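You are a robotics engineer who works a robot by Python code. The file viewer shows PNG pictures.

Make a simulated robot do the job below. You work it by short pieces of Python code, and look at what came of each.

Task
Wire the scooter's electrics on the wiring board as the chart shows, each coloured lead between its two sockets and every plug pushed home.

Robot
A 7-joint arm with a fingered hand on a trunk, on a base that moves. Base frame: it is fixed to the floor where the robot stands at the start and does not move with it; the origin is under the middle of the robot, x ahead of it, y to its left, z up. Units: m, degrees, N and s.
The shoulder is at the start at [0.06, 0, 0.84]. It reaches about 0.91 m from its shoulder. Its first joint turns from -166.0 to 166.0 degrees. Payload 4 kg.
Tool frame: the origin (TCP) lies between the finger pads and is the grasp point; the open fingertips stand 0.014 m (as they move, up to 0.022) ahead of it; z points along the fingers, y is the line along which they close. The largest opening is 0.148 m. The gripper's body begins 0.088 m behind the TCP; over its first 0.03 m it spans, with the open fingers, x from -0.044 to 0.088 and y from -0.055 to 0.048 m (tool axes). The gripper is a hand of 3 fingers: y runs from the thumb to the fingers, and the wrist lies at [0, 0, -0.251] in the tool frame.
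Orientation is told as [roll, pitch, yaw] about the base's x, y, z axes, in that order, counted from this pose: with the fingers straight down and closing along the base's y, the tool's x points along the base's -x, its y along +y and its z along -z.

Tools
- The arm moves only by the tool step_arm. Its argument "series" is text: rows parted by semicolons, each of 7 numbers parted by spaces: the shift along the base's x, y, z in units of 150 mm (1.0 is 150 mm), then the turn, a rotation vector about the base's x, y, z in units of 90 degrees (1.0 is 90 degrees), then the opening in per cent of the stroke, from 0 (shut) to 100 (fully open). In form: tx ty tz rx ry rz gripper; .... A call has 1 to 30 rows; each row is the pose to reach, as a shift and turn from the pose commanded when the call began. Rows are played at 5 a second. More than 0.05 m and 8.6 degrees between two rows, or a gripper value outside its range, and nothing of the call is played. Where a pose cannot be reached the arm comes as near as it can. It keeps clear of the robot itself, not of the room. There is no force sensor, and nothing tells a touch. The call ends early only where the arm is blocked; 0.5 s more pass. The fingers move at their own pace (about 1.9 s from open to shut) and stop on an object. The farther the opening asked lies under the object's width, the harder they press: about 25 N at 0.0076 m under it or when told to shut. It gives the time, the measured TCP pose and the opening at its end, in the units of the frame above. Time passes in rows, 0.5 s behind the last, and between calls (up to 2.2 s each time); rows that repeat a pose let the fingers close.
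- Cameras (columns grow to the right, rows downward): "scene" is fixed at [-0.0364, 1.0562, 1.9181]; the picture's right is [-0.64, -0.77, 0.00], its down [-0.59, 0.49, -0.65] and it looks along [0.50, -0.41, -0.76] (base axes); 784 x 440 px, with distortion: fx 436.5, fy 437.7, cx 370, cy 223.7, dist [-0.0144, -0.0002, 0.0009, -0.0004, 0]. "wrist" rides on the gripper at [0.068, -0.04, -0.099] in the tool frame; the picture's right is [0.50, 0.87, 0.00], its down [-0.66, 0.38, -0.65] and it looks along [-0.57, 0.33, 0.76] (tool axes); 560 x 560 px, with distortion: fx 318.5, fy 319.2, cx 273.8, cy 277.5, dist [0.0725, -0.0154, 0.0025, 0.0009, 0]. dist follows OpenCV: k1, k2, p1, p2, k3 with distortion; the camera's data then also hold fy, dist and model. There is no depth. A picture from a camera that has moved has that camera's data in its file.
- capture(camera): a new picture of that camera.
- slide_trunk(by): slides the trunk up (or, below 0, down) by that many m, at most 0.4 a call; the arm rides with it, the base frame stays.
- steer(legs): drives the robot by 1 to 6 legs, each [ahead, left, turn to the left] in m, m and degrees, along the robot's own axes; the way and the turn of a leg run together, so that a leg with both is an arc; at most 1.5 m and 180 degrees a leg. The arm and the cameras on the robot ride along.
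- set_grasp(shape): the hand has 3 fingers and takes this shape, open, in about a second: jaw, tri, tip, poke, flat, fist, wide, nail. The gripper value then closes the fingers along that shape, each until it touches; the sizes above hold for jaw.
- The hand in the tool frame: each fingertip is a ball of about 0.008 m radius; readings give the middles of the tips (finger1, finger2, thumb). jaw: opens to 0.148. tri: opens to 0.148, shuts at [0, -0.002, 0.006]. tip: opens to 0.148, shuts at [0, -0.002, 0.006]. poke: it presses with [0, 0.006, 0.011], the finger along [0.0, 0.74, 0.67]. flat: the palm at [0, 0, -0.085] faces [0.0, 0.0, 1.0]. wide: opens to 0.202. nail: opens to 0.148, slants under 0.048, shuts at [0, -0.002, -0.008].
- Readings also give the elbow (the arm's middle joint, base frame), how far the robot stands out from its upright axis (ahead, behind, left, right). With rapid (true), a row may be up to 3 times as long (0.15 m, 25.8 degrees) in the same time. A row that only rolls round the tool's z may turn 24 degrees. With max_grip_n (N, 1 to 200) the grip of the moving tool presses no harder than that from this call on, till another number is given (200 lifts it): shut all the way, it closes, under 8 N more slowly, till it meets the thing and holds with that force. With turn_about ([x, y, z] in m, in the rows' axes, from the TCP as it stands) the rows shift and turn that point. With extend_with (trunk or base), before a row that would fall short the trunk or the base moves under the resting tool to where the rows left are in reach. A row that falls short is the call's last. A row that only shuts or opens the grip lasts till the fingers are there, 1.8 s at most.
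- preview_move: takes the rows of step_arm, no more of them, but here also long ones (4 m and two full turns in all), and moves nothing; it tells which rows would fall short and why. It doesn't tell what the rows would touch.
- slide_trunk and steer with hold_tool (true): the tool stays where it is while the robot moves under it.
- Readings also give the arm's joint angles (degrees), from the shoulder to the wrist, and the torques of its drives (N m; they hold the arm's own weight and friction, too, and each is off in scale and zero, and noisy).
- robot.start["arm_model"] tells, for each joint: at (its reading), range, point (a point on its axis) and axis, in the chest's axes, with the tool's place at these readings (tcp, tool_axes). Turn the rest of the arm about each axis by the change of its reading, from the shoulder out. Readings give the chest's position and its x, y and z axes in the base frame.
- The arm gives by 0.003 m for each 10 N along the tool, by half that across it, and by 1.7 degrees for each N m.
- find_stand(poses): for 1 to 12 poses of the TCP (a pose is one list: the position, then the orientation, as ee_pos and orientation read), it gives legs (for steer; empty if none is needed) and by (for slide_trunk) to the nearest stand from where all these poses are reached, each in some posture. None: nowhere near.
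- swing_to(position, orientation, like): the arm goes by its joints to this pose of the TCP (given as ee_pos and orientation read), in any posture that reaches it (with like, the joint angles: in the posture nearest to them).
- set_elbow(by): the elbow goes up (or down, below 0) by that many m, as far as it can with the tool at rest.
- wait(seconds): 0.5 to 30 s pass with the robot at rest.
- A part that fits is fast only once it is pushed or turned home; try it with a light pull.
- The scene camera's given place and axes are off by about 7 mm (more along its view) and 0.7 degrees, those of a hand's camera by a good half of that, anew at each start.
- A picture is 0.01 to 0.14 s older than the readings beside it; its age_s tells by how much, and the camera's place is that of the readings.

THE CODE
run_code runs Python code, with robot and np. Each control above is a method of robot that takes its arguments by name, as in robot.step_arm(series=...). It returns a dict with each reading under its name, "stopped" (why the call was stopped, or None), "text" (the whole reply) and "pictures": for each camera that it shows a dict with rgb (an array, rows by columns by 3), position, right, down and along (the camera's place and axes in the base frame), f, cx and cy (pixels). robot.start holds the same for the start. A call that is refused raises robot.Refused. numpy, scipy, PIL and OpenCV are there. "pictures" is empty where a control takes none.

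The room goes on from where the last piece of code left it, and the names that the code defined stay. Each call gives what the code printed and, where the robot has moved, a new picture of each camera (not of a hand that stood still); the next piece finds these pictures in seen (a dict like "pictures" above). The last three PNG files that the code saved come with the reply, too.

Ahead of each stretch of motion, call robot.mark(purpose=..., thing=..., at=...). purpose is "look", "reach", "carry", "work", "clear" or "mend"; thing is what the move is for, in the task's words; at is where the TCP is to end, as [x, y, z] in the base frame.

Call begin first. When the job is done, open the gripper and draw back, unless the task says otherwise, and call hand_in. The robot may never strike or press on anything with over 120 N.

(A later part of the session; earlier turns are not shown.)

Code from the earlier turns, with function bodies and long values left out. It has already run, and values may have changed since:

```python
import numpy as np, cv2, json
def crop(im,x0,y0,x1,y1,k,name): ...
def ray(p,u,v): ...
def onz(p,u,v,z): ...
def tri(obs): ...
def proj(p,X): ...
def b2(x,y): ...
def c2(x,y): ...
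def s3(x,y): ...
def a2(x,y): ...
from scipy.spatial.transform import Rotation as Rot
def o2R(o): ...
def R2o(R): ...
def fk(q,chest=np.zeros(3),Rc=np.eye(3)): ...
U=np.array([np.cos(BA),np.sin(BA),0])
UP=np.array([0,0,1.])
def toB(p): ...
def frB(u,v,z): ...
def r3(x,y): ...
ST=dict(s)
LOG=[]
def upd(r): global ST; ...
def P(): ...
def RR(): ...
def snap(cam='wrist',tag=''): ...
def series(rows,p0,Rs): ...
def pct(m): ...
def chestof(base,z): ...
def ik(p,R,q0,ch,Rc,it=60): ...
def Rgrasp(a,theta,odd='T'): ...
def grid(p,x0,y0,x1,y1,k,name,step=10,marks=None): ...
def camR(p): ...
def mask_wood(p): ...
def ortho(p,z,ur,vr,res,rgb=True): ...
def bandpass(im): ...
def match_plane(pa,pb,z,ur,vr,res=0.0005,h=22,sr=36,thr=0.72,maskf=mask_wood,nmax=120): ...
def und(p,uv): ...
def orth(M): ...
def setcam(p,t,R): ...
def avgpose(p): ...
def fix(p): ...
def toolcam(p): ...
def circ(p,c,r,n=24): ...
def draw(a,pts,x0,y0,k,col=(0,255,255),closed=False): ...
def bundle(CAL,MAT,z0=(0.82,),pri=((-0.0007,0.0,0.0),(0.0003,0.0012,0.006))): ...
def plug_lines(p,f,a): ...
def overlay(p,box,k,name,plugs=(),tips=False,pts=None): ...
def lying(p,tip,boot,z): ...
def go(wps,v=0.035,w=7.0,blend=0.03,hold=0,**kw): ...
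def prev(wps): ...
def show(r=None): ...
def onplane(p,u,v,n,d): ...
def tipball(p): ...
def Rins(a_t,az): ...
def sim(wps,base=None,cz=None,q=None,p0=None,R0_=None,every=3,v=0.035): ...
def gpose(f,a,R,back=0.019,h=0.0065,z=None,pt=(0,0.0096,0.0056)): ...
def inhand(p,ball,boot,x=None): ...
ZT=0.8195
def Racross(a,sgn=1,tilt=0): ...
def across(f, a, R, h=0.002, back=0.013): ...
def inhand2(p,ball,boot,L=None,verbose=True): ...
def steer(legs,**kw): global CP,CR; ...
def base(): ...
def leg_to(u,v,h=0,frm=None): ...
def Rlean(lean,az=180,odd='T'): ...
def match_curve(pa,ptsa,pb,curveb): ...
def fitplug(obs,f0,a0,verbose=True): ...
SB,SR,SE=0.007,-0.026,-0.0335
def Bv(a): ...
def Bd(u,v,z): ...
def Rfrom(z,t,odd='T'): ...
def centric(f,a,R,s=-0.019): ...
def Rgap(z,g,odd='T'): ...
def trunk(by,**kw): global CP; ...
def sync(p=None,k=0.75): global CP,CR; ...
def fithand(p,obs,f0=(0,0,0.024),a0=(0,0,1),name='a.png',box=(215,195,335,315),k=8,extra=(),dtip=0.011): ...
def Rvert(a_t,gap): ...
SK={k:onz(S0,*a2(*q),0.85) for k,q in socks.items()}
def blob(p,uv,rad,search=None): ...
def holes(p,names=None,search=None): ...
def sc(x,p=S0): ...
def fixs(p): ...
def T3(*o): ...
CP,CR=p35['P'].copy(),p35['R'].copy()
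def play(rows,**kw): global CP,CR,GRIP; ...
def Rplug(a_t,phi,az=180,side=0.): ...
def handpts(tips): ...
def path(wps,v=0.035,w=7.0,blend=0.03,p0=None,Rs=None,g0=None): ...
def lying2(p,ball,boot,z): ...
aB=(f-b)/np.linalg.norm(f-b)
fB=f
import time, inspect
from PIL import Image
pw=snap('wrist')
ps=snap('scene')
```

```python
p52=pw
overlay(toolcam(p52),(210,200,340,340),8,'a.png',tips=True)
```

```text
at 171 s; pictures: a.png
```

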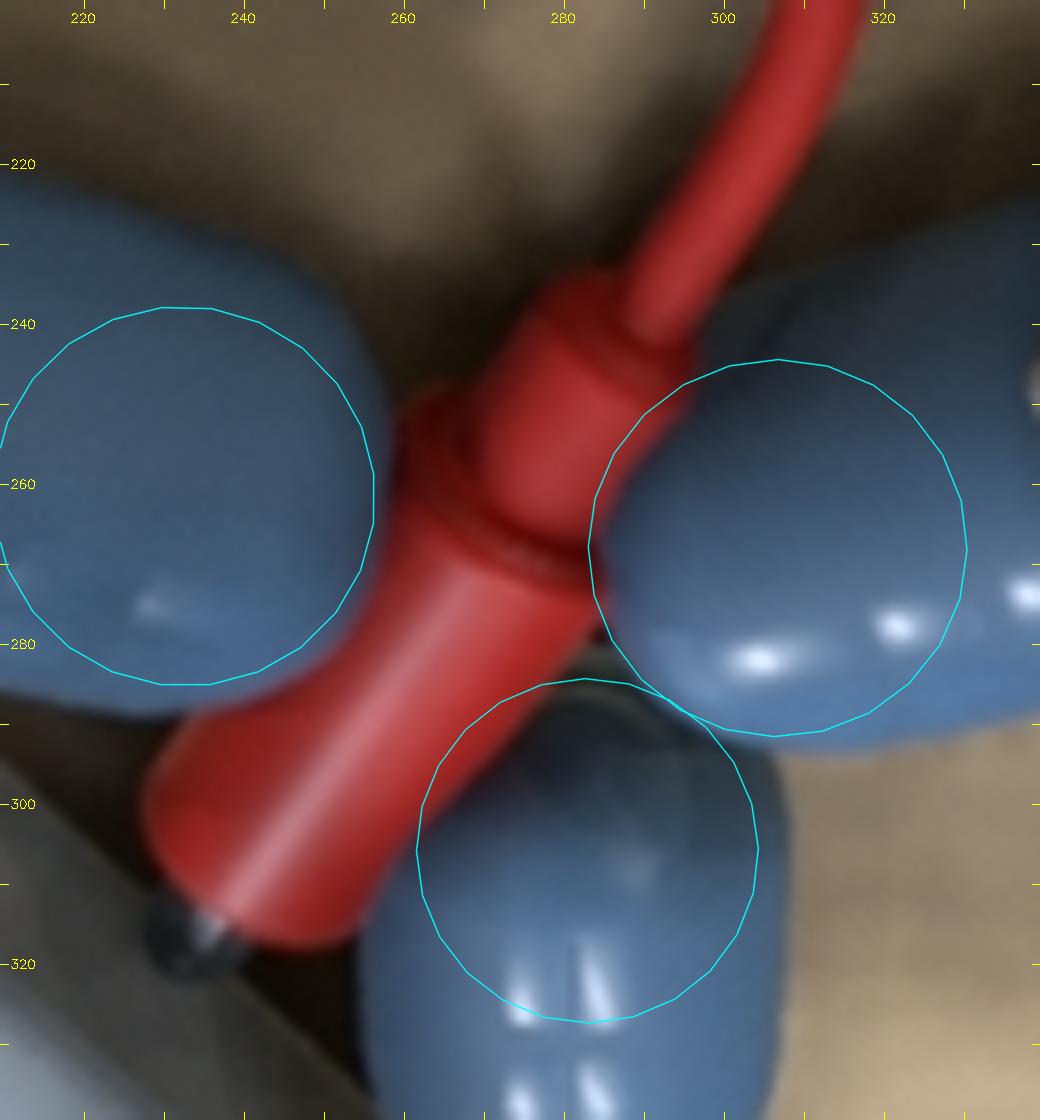

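```python
TC=toolcam(p52)
f,a=fitplug([(TC,SB,234,315.5,1),(TC,SE,287,241,1.5),(TC,SR,272.5,261,1.5),(TC,0.0,245.5,301,1.5),(TC,'w',-0.003,33,1.5)],np.array([-0.018,-0.004,-0.007]),np.array([-1,0,0.]))
print(f*1e3,a)
tips=p52['tips'];print(((tips-f)@a*1e3).round(1),(np.linalg.norm((tips-f)-np.outer((tips-f)@a,a),axis=1)*1e3).round(1))
overlay(TC,(210,200,340,340),8,'a.png',plugs=[(f,a)],tips=True)
print(toB(P()+RR()@f),Bv(RR()@a))
```

```text
res [ 1.  -1.  -0.7  0.9  1.3 -1.6 -2.2  2.2 -0. ] sd mm [3.2 1.4 3.6] deg [1.  3.4]
[-15.1021  -5.7518  -9.4775] [-0.9942  0.0452  0.0972]
[-24.6  -5.6 -14.9] [13.3 14.1 11. ]
[0.0855 1.0422 0.8297] [-0.4834  0.8698 -0.0992]
at 171 s; pictures: a.png
```

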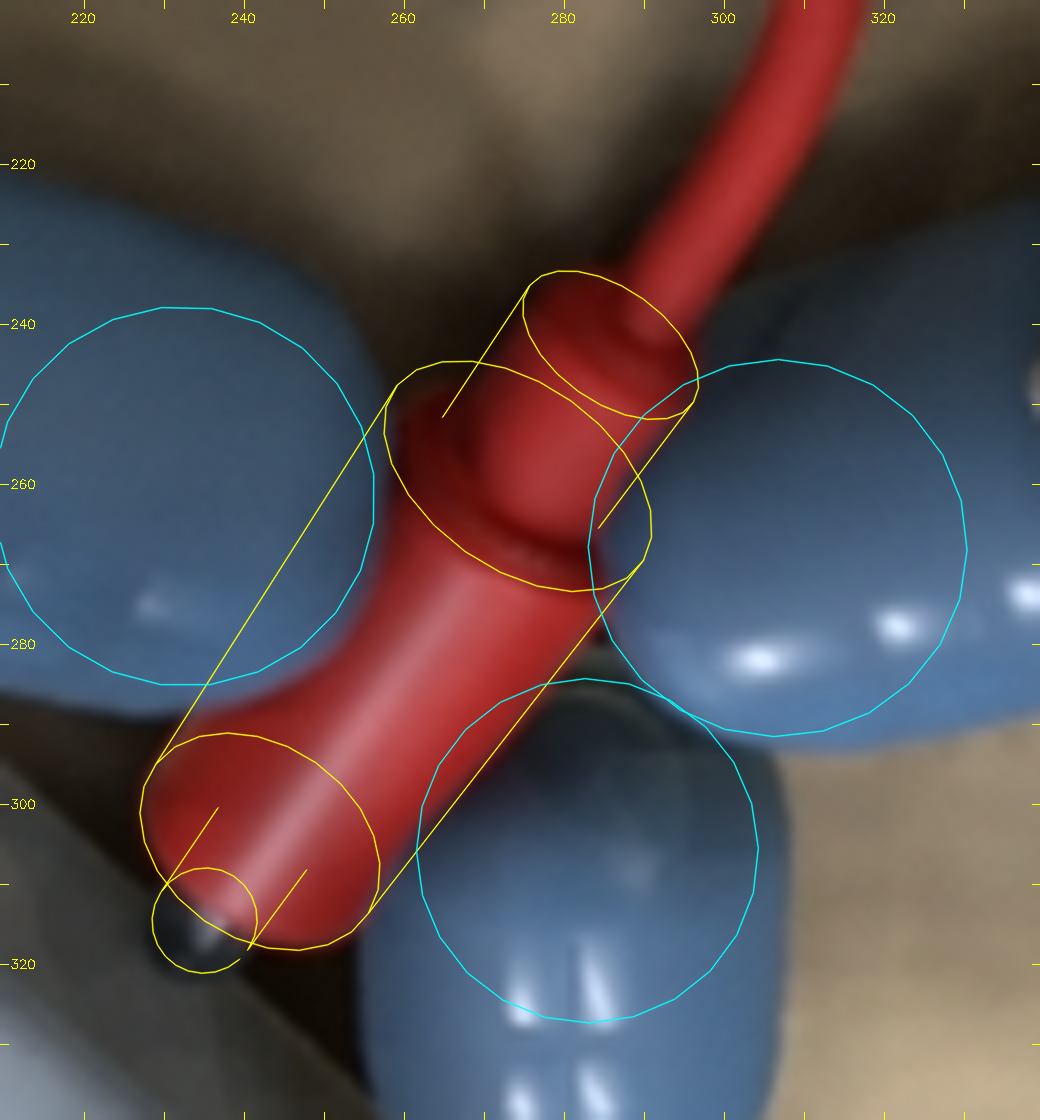

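```python
robot.mark(purpose='mend',thing='red lead: lift its plug to set it over the bench edge for an end-on grip',at=list(map(float,CP+0.032*UP)))
rows=[(CP+UP*0.008*(i+1),CR,0.) for i in range(4)]
play(rows);show()
p53=snap('wrist');s53=snap('scene')
overlay(toolcam(p53),(210,200,340,340),8,'a.png',plugs=[(f,a)],tips=True)
```

```text
t 172.2 stopped None B [0.087  1.0289 0.8517] ori [-0.4, 0.2, 122.8] open 0.0117 meas-cmd mm [-1.   1.6 -0.1] [ 0.  -0.4  0.1]
  q [-19.9, 51.9, -58.6, 101.9, 52.6, 58.0, 93.4] tq [0.44, -10.32, -7.16, -4.39, 0.04, 0.06, 0.03] chest z 1.0604
  tips [[10.1, 5.4, -8.4], [-9.3, 6.1, -8.9], [0.6, -16.5, -8.0]]
at 172 s; pictures: scene, wrist, a.png
```

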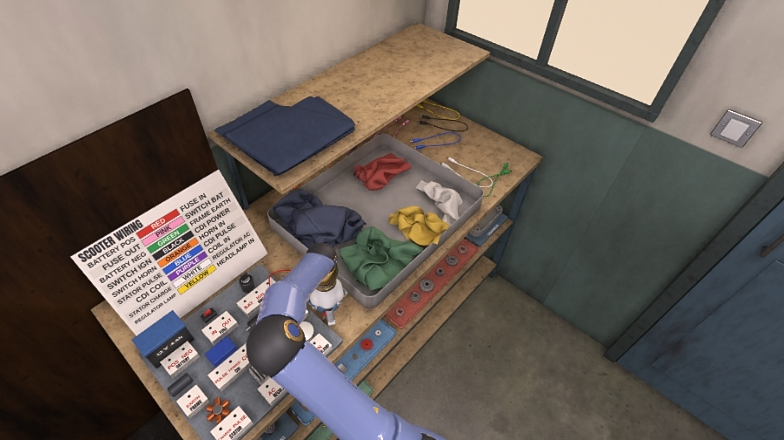

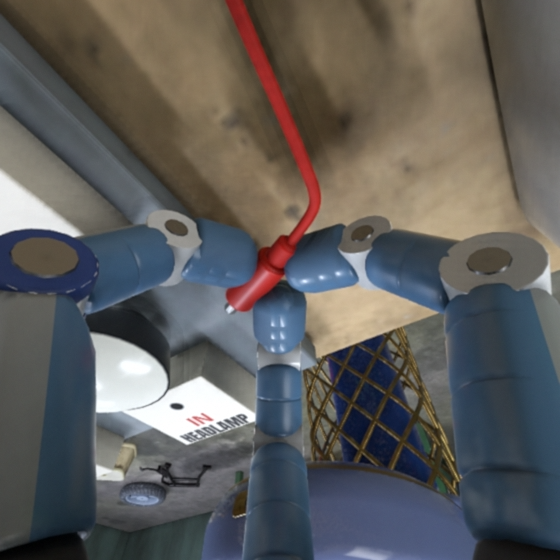

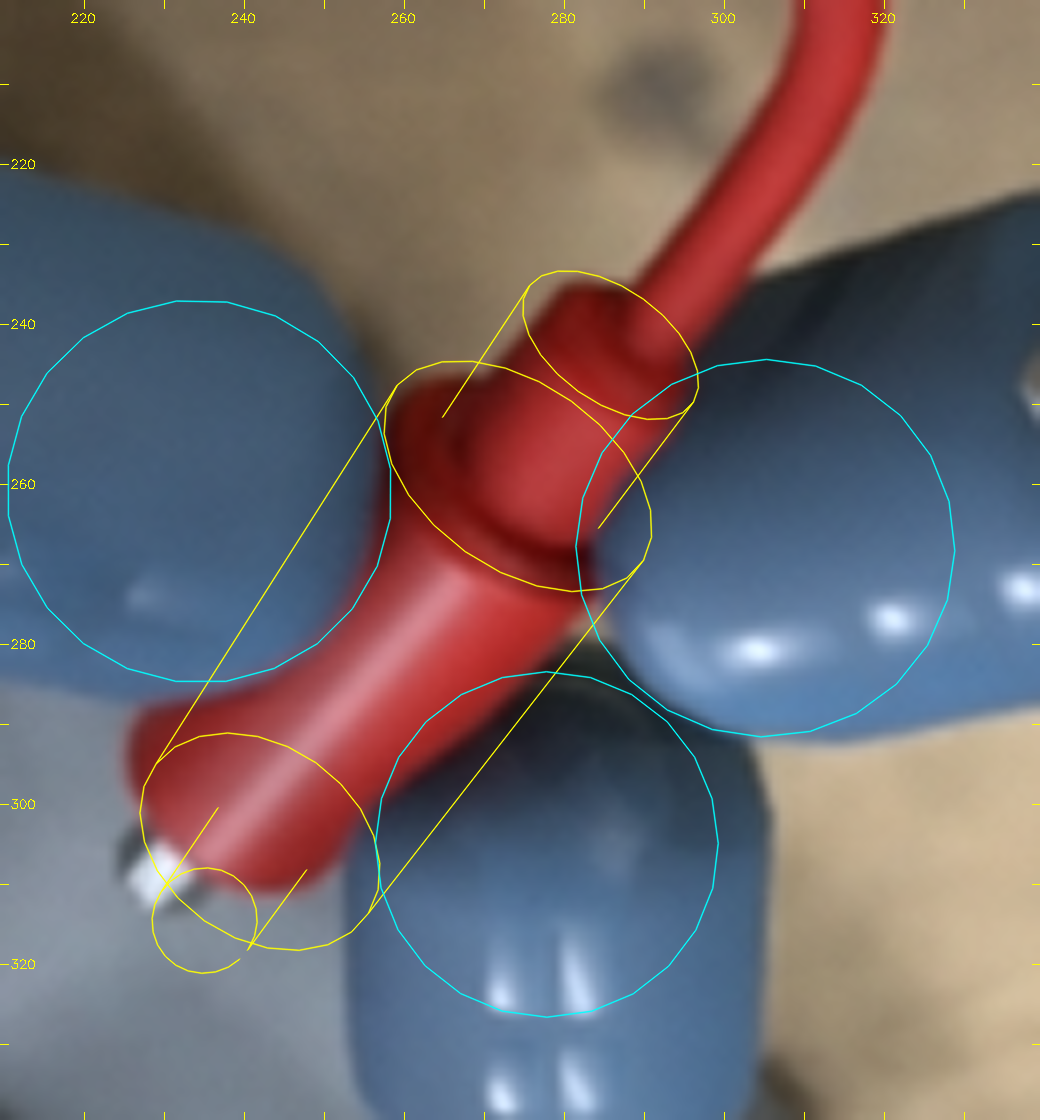

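```python
last=None
for i,l in enumerate(LOG):
    if 'fingertips' not in l: continue
    t=np.array(l['fingertips'])*1e3
    if l['opening']<0.02 and (last is None or l['time_s']!=last):
        r=np.hypot(t[:,0],t[:,1])
        c=t.mean(0); 
        print(i,l['time_s'],l.get('shape'),'open',l['opening'],'r',r.round(1),'sides',[round(np.linalg.norm(t[j]-t[(j+1)%3]),1) for j in range(3)],'z',t[:,2].round(1),'pos',toB(l['ee_pos']).round(3))
    last=l['time_s']
```

```text
11 10.0 jaw open 0.0054 r [10.8 11.1  3.6] sides [np.float64(20.0), np.float64(13.4), np.float64(12.6)] z [5.  4.7 3.1] pos [0.211 0.111 0.839]
13 11.2 jaw open 0.0054 r [10.8 11.1  3.6] sides [np.float64(20.0), np.float64(13.4), np.float64(12.6)] z [5.  4.7 3.1] pos [0.211 0.11  0.851]
16 13.3 jaw open 0.0055 r [10.8 11.1  3.6] sides [np.float64(20.0), np.float64(13.4), np.float64(12.6)] z [5.  4.7 3.1] pos [0.119 0.151 0.951]
17 17.4 jaw open 0.0 r [8.  8.6 4.3] sides [np.float64(14.4), np.float64(11.0), np.float64(11.0)] z [6.2 6.2 5.9] pos [0.059 0.242 1.242]
18 17.9 jaw open 0.0 r [8.  8.6 4.3] sides [np.float64(14.4), np.float64(11.0), np.float64(11.0)] z [6.2 6.2 5.9] pos [0.059 0.242 1.242]
27 27.5 jaw open 0.0197 r [10.9  9.6  4.7] sides [np.float64(20.5), np.float64(11.1), np.float64(12.1)] z [ 1.7  0.6 -0.7] pos [0.249 0.12  0.839]
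29 29.9 jaw open 0.0198 r [10.9  9.6  4.7] sides [np.float64(20.5), np.float64(11.1), np.float64(12.1)] z [ 1.7  0.6 -0.7] pos [0.159 0.102 0.961]
32 33.5 jaw open 0.0198 r [11.6  9.5  4.7] sides [np.float64(21.1), np.float64(11.6), np.float64(12.2)] z [ 1.1  1.4 -0.7] pos [0.092 0.151 1.12 ]
35 40.4 jaw open 0.0098 r [13.1 14.  12.4] sides [np.float64(23.7), np.float64(23.3), np.float64(21.5)] z [5.8 6.4 5.7] pos [0.079 0.201 1.271]
47 52.9 jaw open 0.0093 r [12.9  9.9 13.7] sides [np.float64(17.6), np.float64(21.6), np.float64(24.0)] z [6.2 4.4 5.3] pos [0.122 0.21  0.84 ]
49 54.7 jaw open 0.008 r [12.1  7.2 13.7] sides [np.float64(13.5), np.float64(19.9), np.float64(23.8)] z [6.7 4.4 5.3] pos [0.123 0.209 0.878]
52 56.3 jaw open 0.008 r [12.1  7.2 13.7] sides [np.float64(13.5), np.float64(19.9), np.float64(23.8)] z [6.7 4.4 5.3] pos [-0.041  0.209  0.878]
53 59.0 jaw open 0.0079 r [11.   7.2 13.7] sides [np.float64(12.2), np.float64(19.9), np.float64(23.0)] z [5.9 4.4 5.3] pos [-0.073  0.19   0.805]
56 60.6 jaw open 0.0079 r [11.   7.2 13.7] sides [np.float64(12.2), np.float64(19.9), np.float64(23.0)] z [5.9 4.4 5.3] pos [-0.065  0.21   0.78 ]
73 75.4 jaw open 0.0094 r [ 9.  12.9 12.7] sides [np.float64(19.0), np.float64(21.8), np.float64(19.3)] z [5.  6.4 6.4] pos [-0.022  0.259  0.581]
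75 77.3 jaw open 0.0113 r [ 7.9 12.  12.2] sides [np.float64(17.3), np.float64(20.9), np.float64(17.8)] z [4.1 5.6 5.3] pos [-0.077  0.261  0.66 ]
76 81.3 jaw open 0.0112 r [ 8.6 12.  12.7] sides [np.float64(18.2), np.float64(21.7), np.float64(18.1)] z [4.3 5.6 5.4] pos [-0.076  0.262  0.939]
77 84.5 jaw open 0.011 r [ 6.  10.8 11.5] sides [np.float64(15.0), np.float64(20.2), np.float64(14.5)] z [3.  4.5 4.8] pos [0.038 0.27  1.17 ]
81 89.3 jaw open 0.011 r [ 6.4 10.8 11.5] sides [np.float64(14.9), np.float64(20.2), np.float64(15.0)] z [4.  4.5 4.8] pos [0.039 0.271 1.289]
82 94.9 jaw open 0.011 r [ 6.4 10.8 11.5] sides [np.float64(14.9), np.float64(20.2), np.float64(15.0)] z [4.  4.5 4.8] pos [0.125 1.106 1.29 ]
84 100.9 jaw open 0.011 r [ 6.6 10.8 11.5] sides [np.float64(15.1), np.float64(20.2), np.float64(15.3)] z [3.1 4.5 4.8] pos [0.019 1.268 1.238]
86 107.1 jaw open 0.0 r [6.  6.6 6.9] sides [np.float64(10.9), np.float64(11.4), np.float64(11.7)] z [8.4 8.3 6.5] pos [0.029 1.278 0.981]
90 115.2 jaw open 0.0 r [6.  6.6 6.9] sides [np.float64(10.9), np.float64(11.4), np.float64(11.7)] z [8.4 8.3 6.5] pos [-0.008  1.271  1.251]
93 121.6 jaw open 0.0 r [6.  6.6 6.9] sides [np.float64(10.9), np.float64(11.4), np.float64(11.7)] z [8.4 8.3 6.5] pos [0.084 1.025 1.248]
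94 123.1 jaw open 0.0 r [6.  6.6 6.9] sides [np.float64(10.9), np.float64(11.4), np.float64(11.7)] z [8.4 8.3 6.5] pos [0.084 1.025 1.248]
97 129.8 jaw open 0.0 r [4.6 6.6 6.9] sides [np.float64(9.6), np.float64(11.4), np.float64(10.8)] z [9.2 8.3 6.5] pos [0.236 1.002 0.884]
109 141.8 jaw open 0.0159 r [16.1 16.7 16. ] sides [np.float64(28.2), np.float64(28.5), np.float64(27.7)] z [6.  6.4 5.9] pos [0.069 1.021 0.835]
111 143.9 jaw open 0.0152 r [11.5 10.6 14.6] sides [np.float64(18.6), np.float64(22.7), np.float64(22.6)] z [4.  3.7 6.5] pos [0.069 1.02  0.868]
113 148.1 jaw open 0.0 r [6.1 6.4 5.7] sides [np.float64(11.3), np.float64(10.2), np.float64(10.0)] z [6.5 7.5 7.4] pos [0.283 1.279 0.914]
115 151.2 jaw open 0.0 r [6.1 6.4 5.7] sides [np.float64(11.3), np.float64(10.2), np.float64(10.0)] z [6.5 7.5 7.4] pos [0.127 1.171 1.02 ]
120 156.7 jaw open 0.0174 r [12.  11.4 15.7] sides [np.float64(19.0), np.float64(24.4), np.float64(24.6)] z [4.  3.5 5.7] pos [0.255 1.006 0.834]
122 160.2 jaw open 0.013 r [10.3 10.1 11.5] sides [np.float64(17.6), np.float64(18.7), np.float64(18.9)] z [4.3 4.2 3.4] pos [-0.043  1.     0.839]
124 163.0 jaw open 0.0113 r [12.9 13.5 13.6] sides [np.float64(22.3), np.float64(24.2), np.float64(22.7)] z [6.7 6.1 5.6] pos [0.131 1.01  0.99 ]
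132 171.1 nail open 0.0119 r [11.9 11.9 16.8] sides [np.float64(19.2), np.float64(26.2), np.float64(25.1)] z [-8.3 -8.8 -7.4] pos [0.087 1.026 0.82 ]
136 172.2 nail open 0.0117 r [11.5 11.1 16.5] sides [np.float64(19.4), np.float64(24.7), np.float64(23.9)] z [-8.4 -8.9 -8. ] pos [0.087 1.029 0.852]
at 172 s; pictures: none, as the robot has not moved
```

```python
R1=Racross(Bd(-1,0.08,0),-1)
wps=[(frB(0.04,1.005,0.862),Rot.from_rotvec(UP*np.radians(25)).as_matrix()@CR,0),(frB(-0.025,1.012,0.852),R1,0),(frB(-0.036,1.02,ZT+0.003),R1,0)]
q=sim(wps,every=2)
for odd in ('T','F2','F1'):
    print(odd)
    ap=Bd(-1,0.08,-0.5)
    Rg=Rgrasp(ap,40,odd)
    sim([(frB(-0.036,1.02,ZT+0.08),R1,0),(frB(-0.02,1.02,ZT+0.05),Rg,0),(frB(-0.036,1.02,ZT-0.01),Rg,0)],q=q,p0=wps[-1][0],R0_=R1,every=8)
```

```text
0 [0.084 1.025 0.853] [-19.  52. -59. 101.  52.  58.  92.] e 0.0 elb [-0.08  1.26  1.25] wr [0.084 1.025 1.103]
2 [0.063 1.016 0.857] [-18.  48. -58. 105.  50.  56.  79.] e 0.0 elb [-0.09  1.25  1.27] wr [0.063 1.016 1.108]
4 [0.038 1.006 0.861] [-16.  44. -56. 110.  47.  53.  64.] e 0.0 elb [-0.11  1.24  1.29] wr [0.038 1.007 1.112]
6 [0.013 1.008 0.858] [-15.  40. -54. 115.  44.  48.  50.] e 0.0 elb [-0.12  1.23  1.3 ] wr [0.013 1.008 1.108]
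8 [-0.012  1.011  0.854] [-14.  36. -52. 120.  42.  44.  36.] e 0.0 elb [-0.14  1.22  1.32] wr [-0.012  1.011  1.105]
10 [-0.033  1.018  0.831] [-11.  36. -48. 125.  44.  38.  27.] e 0.0 elb [-0.14  1.21  1.32] wr [-0.033  1.018  1.082]
11 [-0.036  1.02   0.822] [-10.  36. -46. 126.  46.  37.  25.] e 0.0 elb [-0.14  1.21  1.32] wr [-0.036  1.02   1.073]
T
0 [-0.036  1.02   0.833] [-12.  35. -48. 126.  44.  38.  27.] e 0.0 elb [-0.14  1.21  1.32] wr [-0.036  1.02   1.083]
8 [-0.029  1.02   0.887] [ -8.  33. -46. 113.  27.  57.   5.] e 0.0 elb [-0.15  1.2   1.33] wr [0.01  0.996 1.134]
16 [-0.022  1.02   0.864] [ -2.  41. -33. 102.  13.  65. -30.] e 0.0 elb [-0.11  1.18  1.3 ] wr [0.076 1.01  1.095]
19 [-0.036  1.02   0.81 ] [  0.  46. -31. 105.  15.  57. -34.] e 0.0 elb [-0.09  1.18  1.27] wr [0.064 1.012 1.039]
F2
0 [-0.036  1.02   0.832] [-12.  35. -48. 126.  44.  38.  27.] e 0.0 elb [-0.14  1.21  1.32] wr [-0.036  1.02   1.083]
8 [-0.023  1.02   0.865] [-18.  52. -59. 103.  33.  71.  69.] e 0.0 elb [-0.08  1.26  1.25] wr [0.072 1.014 1.097]
11 [-0.036  1.02   0.81 ] [-16.  58. -55. 105.  38.  65.  68.] e 0.0 elb [-0.06  1.25  1.22] wr [0.064 1.012 1.039]
F1
0 [-0.036  1.02   0.833] [-12.  35. -48. 126.  44.  38.  27.] e 0.0 elb [-0.14  1.21  1.32] wr [-0.036  1.02   1.083]
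8 [-0.032  1.02   0.892] [-32.  39. -69. 122.  38.  50.  74.] e 0.0 elb [-0.15  1.29  1.31] wr [-0.009  1.048  1.14 ]
16 [-0.026  1.02   0.881] [-33.  59. -77. 112.  45.  68. 125.] e 0.0 elb [-0.09  1.33  1.23] wr [0.044 1.051 1.119]
24 [-0.022  1.02   0.865] [-26.  73. -81. 102.  53.  87. 172.] e 0.0 elb [-0.05  1.31  1.15] wr [0.078 1.014 1.095]
27 [-0.036  1.02   0.81 ] [-26.  80. -78. 105.  61.  84. 171.] e 0.0 elb [-0.04  1.31  1.11] wr [0.064 1.012 1.039]
at 172 s; pictures: none, as the robot has not moved
```

```python
robot.mark(purpose='mend',thing='red lead: lay its plug just over the bench edge',at=list(map(float,wps[-1][0])))
go(wps,v=0.025,w=7);show()
p54=snap('wrist');s54=snap('scene')
overlay(toolcam(p54),(210,200,340,340),8,'a.png',plugs=[(f,a)],tips=True)
grid(s54,230,230,400,400,6,'b.png')
```

```text
t 175.1 stopped None B [-0.0363  1.0196  0.8219] ori [-0.1, 0.1, -178.3] open 0.0113 meas-cmd mm [-0.2 -0.4 -0.6] [ 0.1 -0.1 -0.1]
  q [-9.6, 35.7, -45.7, 126.1, 45.3, 36.2, 25.0] tq [0.59, -8.41, -3.66, -3.99, 0.1, 0.17, 0.06] chest z 1.0596
  tips [[11.5, 6.2, -7.6], [-9.3, 6.1, -8.9], [-0.6, -15.9, -7.9]]
at 175 s; pictures: scene, wrist, a.png, b.png
```

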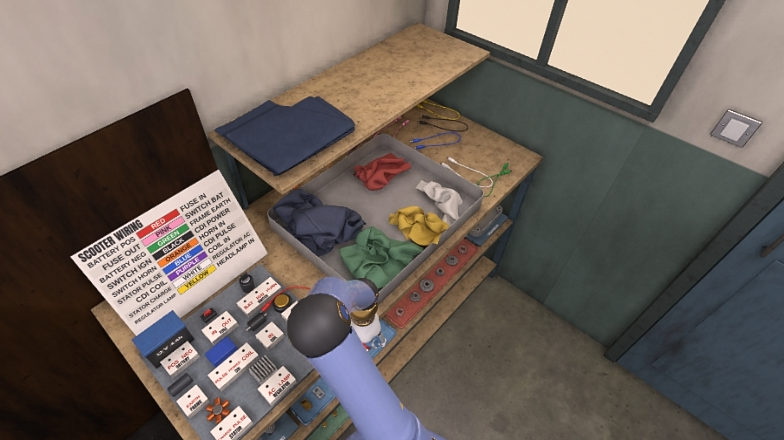

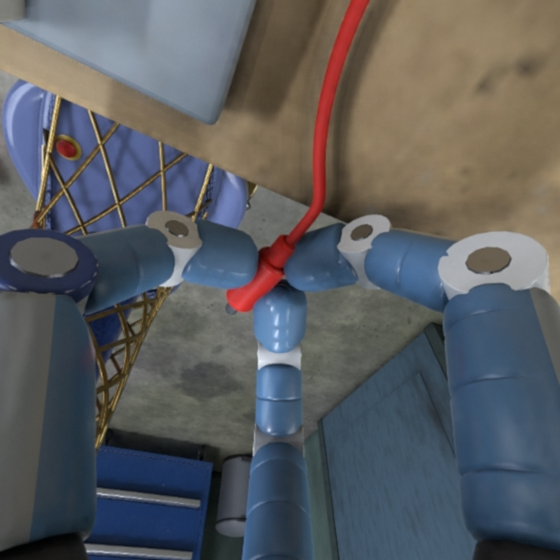

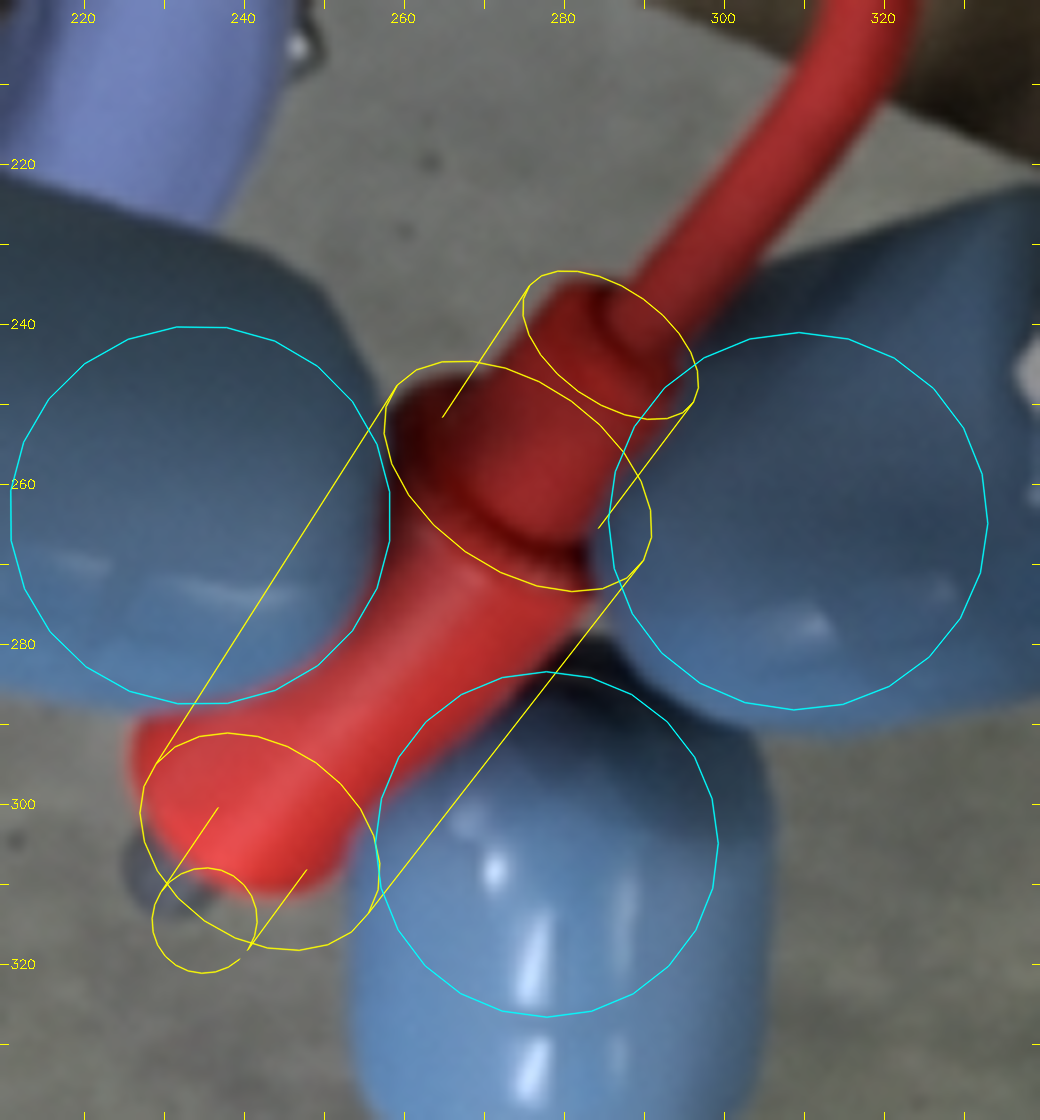

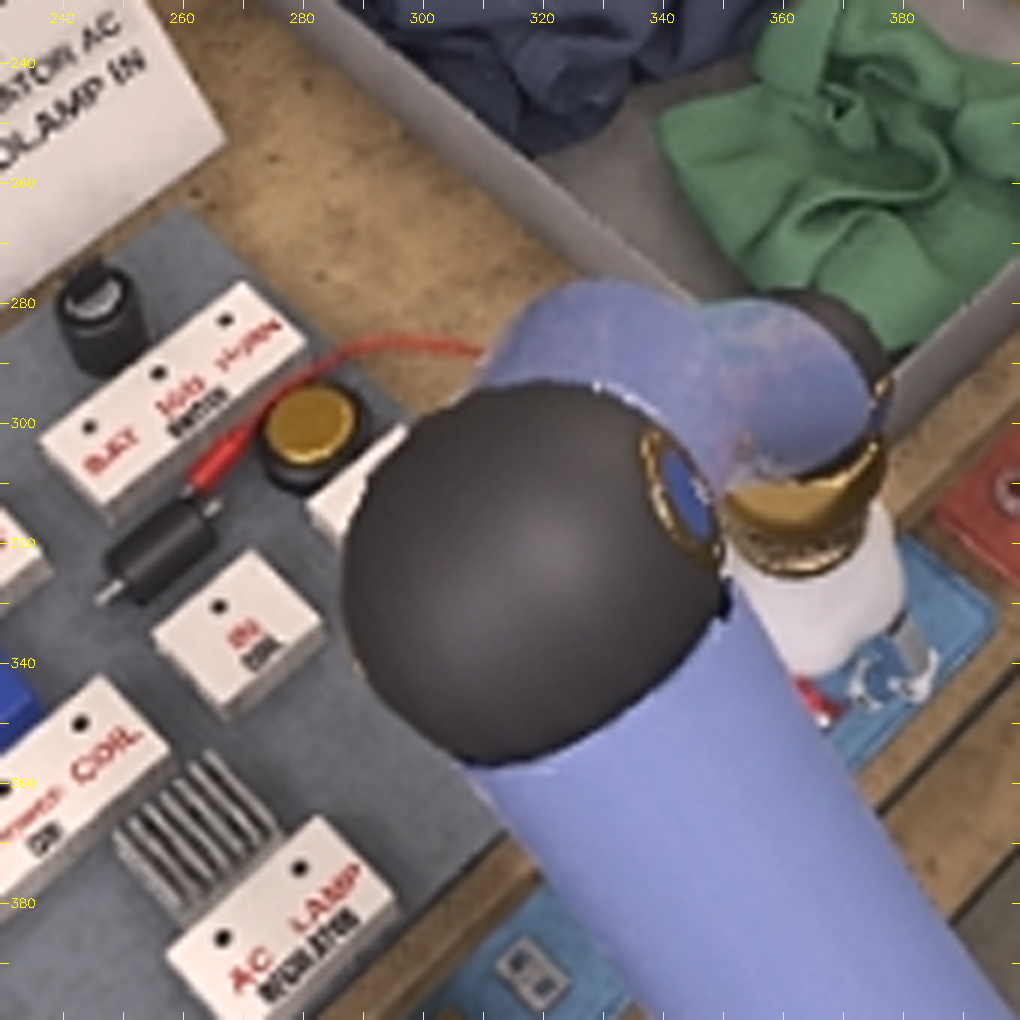

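```python
robot.mark(purpose='clear',thing='red lead',at=list(map(float,frB(-0.03,1.02,ZT+0.07))))
play([(CP,CR,pct(0.04))])
go([(frB(-0.03,1.02,ZT+0.07),None,None)],v=0.03);show()
p55=snap('wrist');s55=snap('scene')
grid(s55,230,230,400,400,6,'b.png')
```

```text
t 178.4 stopped None B [-0.0331  1.0202  0.8893] ori [-0.1, 0.1, -178.4] open 0.0388 meas-cmd mm [-3.1 -0.1 -0.2] [ 0.1 -0.1 -0.2]
  q [-19.6, 28.6, -57.1, 123.7, 34.6, 45.3, 34.6] tq [0.25, -6.96, -4.12, -5.27, 0.02, 0.13, 0.04] chest z 1.0595
  tips [[24.4, 14.5, -7.9], [-24.2, 14.1, -8.0], [-0.6, -28.2, -8.1]]
at 178 s; pictures: scene, wrist, b.png
```

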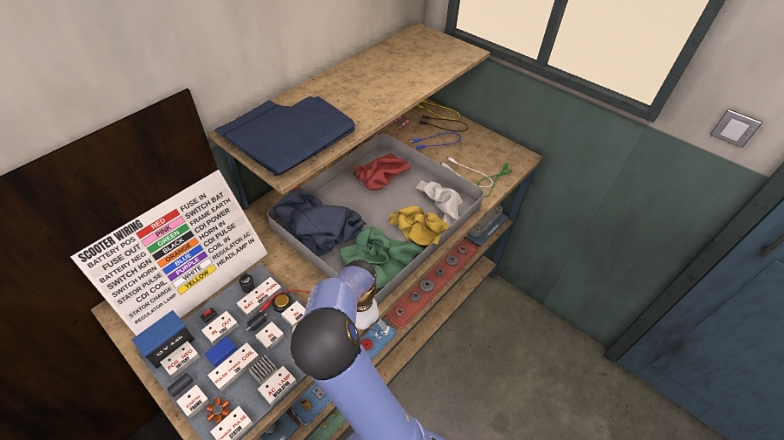

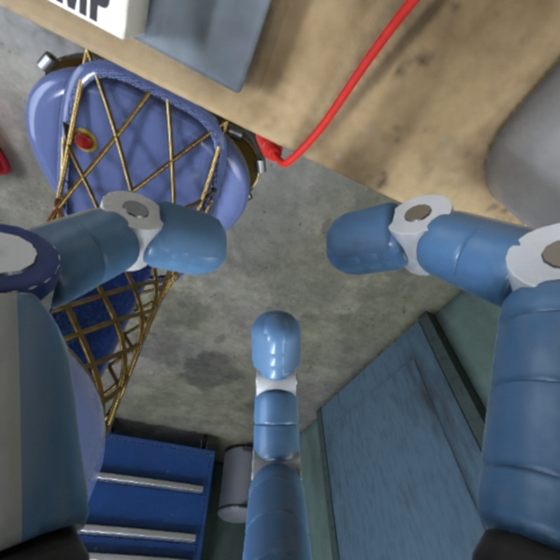

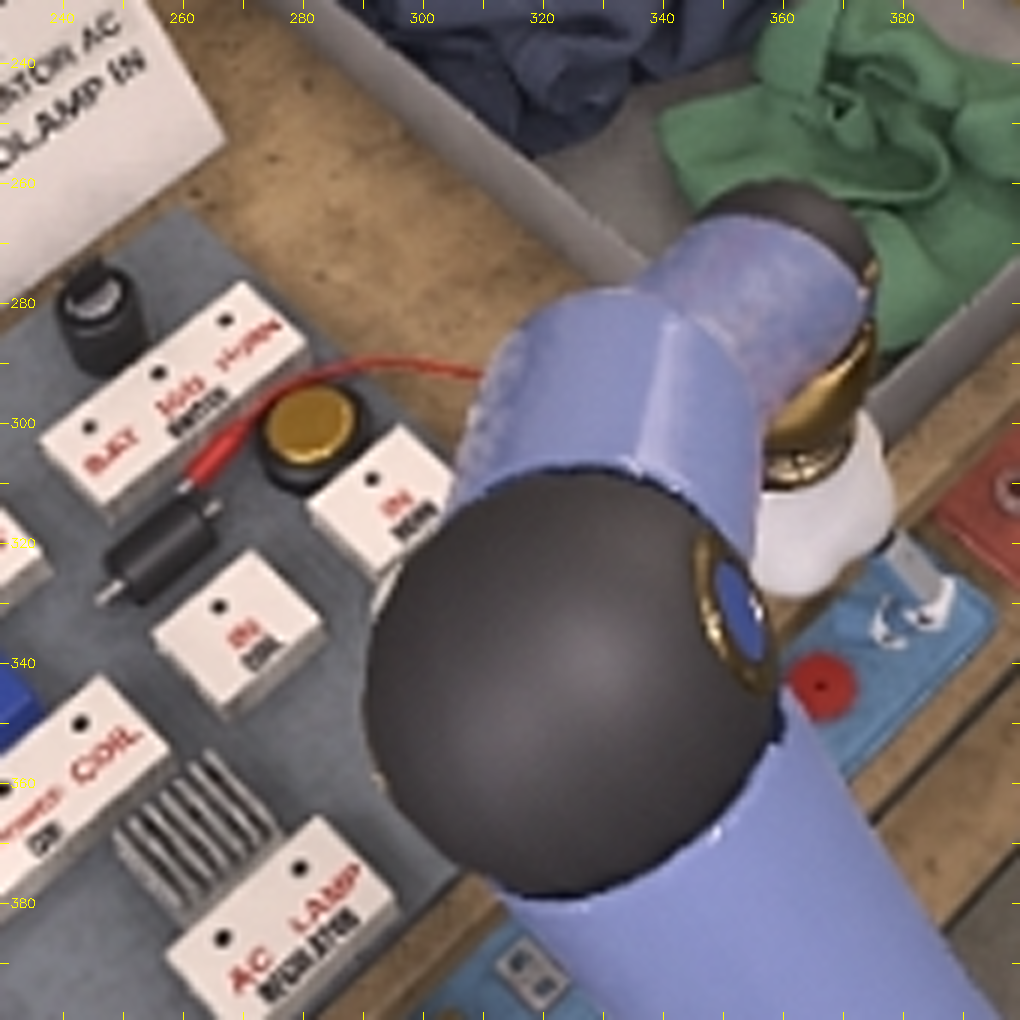

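```python
p55f=fix(p55)
grid(p55,230,100,340,190,9,'a.png')
for uv in [(150,80),(250,131),(350,177)]: print(toB(onz(p55f,*uv,ZT)))
print(toB(p55f['position']))
print(robot.start['arm_model'])
```

```text
[-0.0122  1.0894  0.8195]
[-0.0123  1.043   0.8195]
[-0.0109  0.9869  0.8195]
[0.0342 1.0522 0.9822]
{'at': [-3.93, -15.6, -32.45, 92.31, -8.44, 100.83, -119.15], 'range': [[-164.0, 164.0], [-84.0, 118.0], [-147.0, 147.0], [2.0, 147.0], [-164.0, 164.0], [-115.0, 115.0], [-172.0, 172.0]], 'point': [[0.06, 0.0, -0.1617], [0.06, 0.0, 0.0002], [0.0329, -0.0019, 0.0975], [0.0007, -0.0238, 0.3327], [0.0809, -0.0746, 0.3876], [0.2696, -0.1799, 0.4289], [0.2696, -0.1799, 0.3589]], 'axis': [[0.0, 0.0, -1.0], [-0.0686, 0.9976, 0.0], [-0.2682, -0.0185, 0.9632], [0.4577, 0.8773, 0.1443], [0.8578, -0.4784, 0.1879], [0.4871, 0.8733, 0.0001], [0.0, 0.0001, -1.0]], 'slides': [False, False, False, False, False, False, False], 'tcp': [0.2696, -0.1798, 0.1782], 'tool_axes': [[-1.0, 0.0, 0.0], [0.0, 1.0, 0.0001], [0.0, 0.0001, -1.0]]}
at 178 s; pictures: a.png
```

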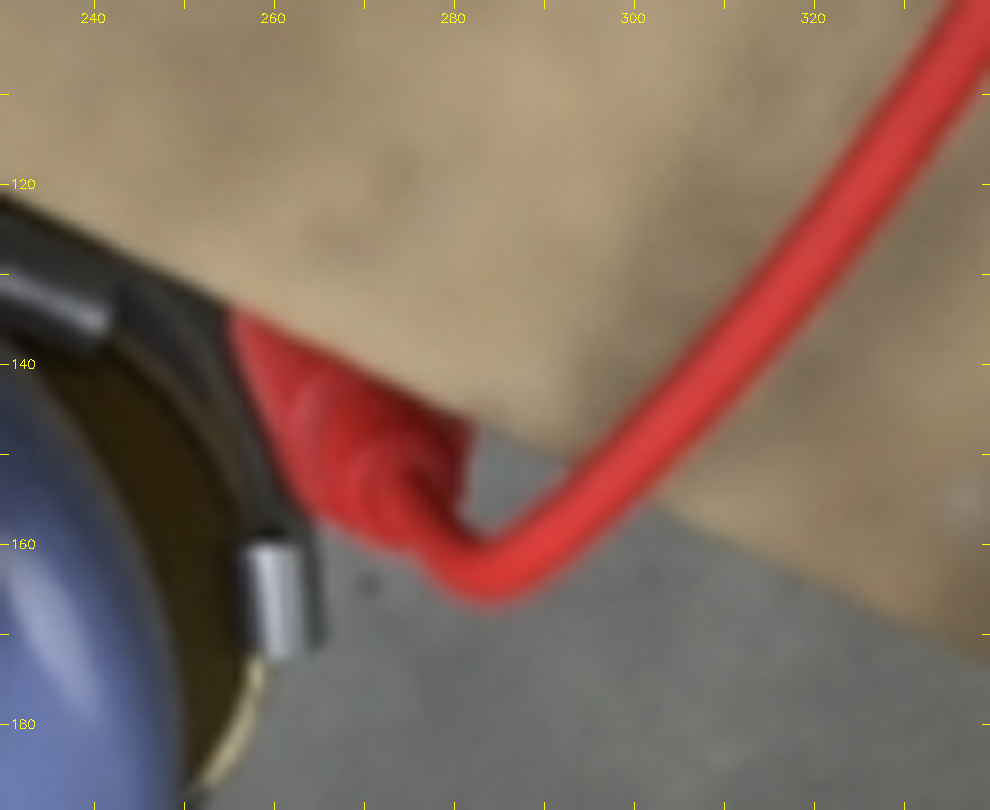

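```python
print(toB(onz(p55f,283,164,ZT-0.001)),toB(onz(p55f,275,152,ZT-0.021)),toB(onz(p55f,271.5,148,ZT-0.028)))
G=frB(-0.027,1.03,0.785)
for lean in (25,35):
  Rg=Rlean(lean,180,'T')
  print(lean)
  q=sim([(G-Rg[:,2]*0.07,Rg,20),(G-Rg[:,2]*0.006,Rg,20)],every=6)
Ri=Rvert([0,0,1],200)
print('ins')
q2=sim([(frB(-0.06,1.03,0.9),Rg,20),(frB(0.1,1.1,1.15),Rvert([0,0,1],270),20),(SK['FUSE_IN']+0.1*UP,Ri,20),(SK['FUSE_IN']+0.026*UP,Ri,20)],q=q,p0=G,R0_=Rg,every=6)
```

```text
[-0.0199  1.0216  0.8185] [-0.0225  1.0249  0.7985] [-0.0235  1.0267  0.7915]
25
0 [-0.031  1.02   0.889] [-19.  28. -57. 124.  34.  45.  33.] e 0.0 elb [-0.18  1.23  1.35] wr [-0.032  1.022  1.139]
6 [-0.041  1.024  0.872] [-10.  18. -43. 136.  35.  22.  -7.] e 0.0 elb [-0.23  1.2   1.37] wr [-0.086  1.048  1.118]
12 [-0.053  1.028  0.855] [  40.   14.    3.  146.   84.   10. -104.] e 0.0 elb [-0.27  1.13  1.38] wr [-0.145  1.04   1.087]
17 [-0.03  1.03  0.79] [  33.   30.   -5.  143.  127.   21. -163.] e 0.0 elb [-0.19  1.09  1.33] wr [-0.136  1.03   1.018]
35
0 [-0.031  1.02   0.889] [-20.  28. -57. 124.  34.  44.  33.] e 0.0 elb [-0.18  1.23  1.35] wr [-0.033  1.023  1.139]
6 [-0.045  1.024  0.871] [ -8.  15. -40. 140.  39.  16.  -9.] e 0.0 elb [-0.24  1.19  1.38] wr [-0.103  1.056  1.113]
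12 [-0.06   1.028  0.852] [  27.   14.  -14.  147.  124.   21. -141.] e 0.056 elb [-0.26  1.14  1.38] wr [-0.159  1.033  1.085]
18 [-0.03  1.03  0.79] [  27.   35.  -17.  147.  132.   43. -171.] e 0.005 elb [-0.16  1.09  1.32] wr [-0.172  1.028  0.995]
ins
0 [-0.03   1.03   0.795] [  27.   34.  -17.  147.  132.   42. -170.] e 0.006 elb [-0.17  1.09  1.32] wr [-0.171  1.028  1.001]
6 [-0.032  1.042  0.944] [ 27.  -3.  -8. 146.  52.  16. -65.] e 0.0 elb [-0.34  1.19  1.4 ] wr [-0.155  1.061  1.162]
12 [0.037 1.072 1.051] [ 33.   0.  17. 114.  -4.  51.  42.] e 0.0 elb [-0.32  1.19  1.4 ] wr [-0.021  1.103  1.293]
18 [0.108 1.109 1.139] [23. 20. 18. 72. -6. 88. 87.] e 0.0 elb [-0.21  1.15  1.36] wr [0.108 1.11  1.39 ]
24 [0.21  1.214 1.03 ] [  4.  40.  12.  60.  -8.  81. 140.] e 0.0 elb [-0.11  1.19  1.3 ] wr [0.21  1.214 1.281]
30 [0.275 1.282 0.896] [ -5.  62.   6.  42.  -6.  76. 170.] e 0.0 elb [-0.04  1.23  1.19] wr [0.275 1.282 1.147]
31 [0.275 1.282 0.886] [ -5.  62.   6.  43.  -6.  75. 170.] e 0.0 elb [-0.04  1.23  1.18] wr [0.275 1.282 1.137]
at 178 s; pictures: none, as the robot has not moved
```

```python
def bpose(u,v,h=0):
    p=frB(u,v,0);return [p[0],p[1],6.4+h]
print(ST['robot x, y, heading'],bpose(*base()))
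Rg=Rlean(30,180,'T')
for (u,v,cz) in [(-0.416,1.198,1.15),(-0.50,1.24,1.06)]:
    print(u,v,cz)
    d=frB(u,v,0)-frB(*base()[:2],0)+(cz-1.06)*UP
    q=sim([(G-Rg[:,2]*0.07,Rg,20),(G-Rg[:,2]*0.006,Rg,20)],every=4,base=bpose(u,v),cz=cz,p0=CP+d)
```

```text
[-0.0316, 0.8841, 6.3] [np.float64(-0.03159999999999988), np.float64(0.8840999999999999), np.float64(6.3)]
-0.416 1.198 1.15
0 [-0.031  1.02   0.977] [-19.  29. -56. 124.  35.  44.  33.] e 0.0 elb [-0.18  1.23  1.44] wr [-0.033  1.023  1.227]
4 [-0.039  1.023  0.942] [-10.  24. -43. 134.  41.  23.   3.] e 0.0 elb [-0.19  1.2   1.45] wr [-0.073  1.046  1.189]
8 [-0.048  1.026  0.904] [ 55.  25.  25. 144.  55.  -8. -47.] e 0.0 elb [-0.25  1.07  1.44] wr [-0.122  1.054  1.142]
12 [-0.057  1.028  0.866] [ 78.  41.  40. 147.  18. -24. -53.] e 0.013 elb [-0.28  0.97  1.39] wr [-0.163  1.038  1.091]
16 [-0.035  1.03   0.799] [ 76.  58.  33. 141.   4. -30. -64.] e 0.0 elb [-0.26  0.91  1.3 ] wr [-0.161  1.03   1.016]
17 [-0.03  1.03  0.79] [ 74.  60.  33. 139.   4. -31. -64.] e 0.0 elb [-0.25  0.91  1.29] wr [-0.155  1.03   1.007]
-0.5 1.24 1.06
0 [-0.113  1.061  0.889] [-19.  29. -56. 123.  35.  45.  33.] e 0.0 elb [-0.26  1.27  1.35] wr [-0.115  1.064  1.139]
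4 [-0.1    1.053  0.877] [-13.  24. -48. 128.  35.  30.   8.] e 0.0 elb [-0.28  1.25  1.36] wr [-0.133  1.076  1.124]
8 [-0.085  1.044  0.865] [  8.  20. -25. 133.  47.  15. -33.] e 0.0 elb [-0.3   1.2   1.37] wr [-0.158  1.072  1.103]
12 [-0.07   1.035  0.852] [  58.   24.   24.  134.   79.    3. -101.] e 0.0 elb [-0.34  1.11  1.35] wr [-0.18   1.049  1.077]
16 [-0.035  1.03   0.799] [  81.   50.   51.  129.   62.  -16. -113.] e 0.0 elb [-0.37  0.98  1.26] wr [-0.161  1.03   1.016]
17 [-0.03  1.03  0.79] [  80.   52.   51.  128.   61.  -17. -113.] e 0.0 elb [-0.36  0.97  1.25] wr [-0.155  1.03   1.007]
at 178 s; pictures: none, as the robot has not moved
```

```python
Rg=Rlean(30,180,'T')
pre=G-Rg[:,2]*0.065-0.008*U
robot.mark(purpose='reach',thing='red plug, end-on grip',at=list(map(float,G)))
steer([leg_to(-0.505,1.198,0)])
upd(robot.set_grasp(shape='jaw'));GRIP=100.
print(base());show()
print(prev([(pre,Rg,None)]))
sim([(pre,Rg,20)],every=3)
```

```text
[-0.5036  1.1991 -0.2   ]
t 180.7 stopped None B [-0.1212  1.0227  0.8889] ori [-0.1, 0.0, -178.2] open 0.1381 meas-cmd mm [-1.2  0.2 -1.1] [ 0.1 -0.  -0.2]
  q [-19.6, 28.6, -57.1, 123.7, 34.7, 45.3, 34.6] tq [0.18, -7.22, -3.82, -4.72, 0.07, 0.03, -0.03] chest z 1.0601
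  tips [[70.7, 39.7, 6.4], [-69.6, 40.8, 6.0], [-0.2, -79.7, 6.2]]
every row is in reach
fingertips at the last pose, as now bent (base frame): [[0.362, 0.829, 0.856], [0.377, 0.69, 0.855], [0.264, 0.748, 0.795]]
0 [-0.119  1.023  0.889] [-20.  28. -57. 124.  34.  44.  33.] e 0.0 elb [-0.27  1.23  1.35] wr [-0.121  1.025  1.14 ]
3 [-0.109  1.024  0.88 ] [-18.  25. -51. 128.  34.  33.  17.] e 0.0 elb [-0.28  1.22  1.36] wr [-0.134  1.043  1.128]
6 [-0.098  1.026  0.869] [ -9.  21. -39. 133.  39.  20.  -7.] e 0.0 elb [-0.3   1.2   1.37] wr [-0.152  1.054  1.112]
9 [-0.086  1.027  0.859] [ 18.  18. -11. 137.  54.   9. -46.] e 0.0 elb [-0.31  1.15  1.37] wr [-0.171  1.054  1.093]
12 [-0.075  1.029  0.848] [ 68.  26.  41. 139.  56.  -6. -77.] e 0.0 elb [-0.36  1.05  1.35] wr [-0.186  1.043  1.073]
15 [-0.067  1.03   0.841] [ 78.  33.  49. 139.  42.  -9. -83.] e 0.0 elb [-0.37  1.    1.33] wr [-0.193  1.03   1.058]
at 181 s; pictures: scene, wrist
```

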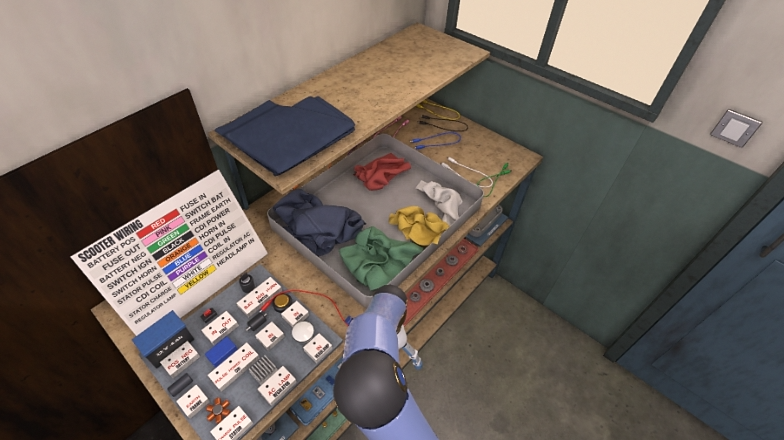

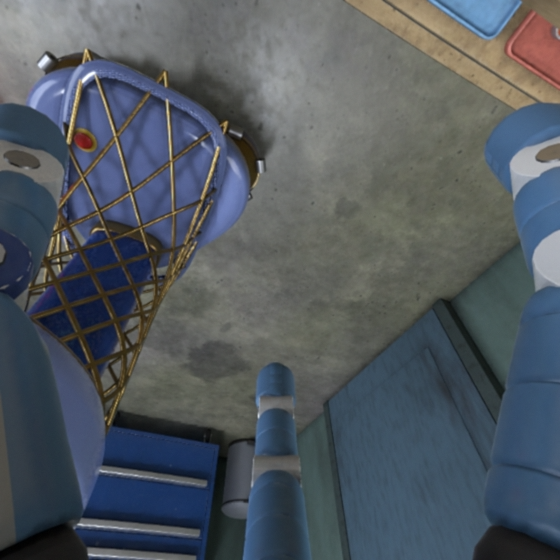

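```python
go([(pre,Rg,pct(0.034))],v=0.03,w=8);show()
p56=fix(snap('wrist'));s56=snap('scene')
grid(p56,190,160,350,320,6,'a.png')
```

```text
t 184.4 stopped None B [-0.0689  1.0297  0.8422] ori [29.9, 0.3, -83.7] open 0.0348 meas-cmd mm [-1.3 -0.5  0.9] [ 0.3  0.1 -0.1]
  q [77.0, 32.8, 48.0, 138.7, 40.1, -8.3, -80.0] tq [0.44, -7.08, 4.44, -3.04, -0.03, -0.19, 0.01] chest z 1.0601
  tips [[22.1, 11.9, 6.1], [-22.0, 12.6, 6.6], [0.8, -25.3, 5.8]]
at 184 s; pictures: scene, wrist, a.png
```

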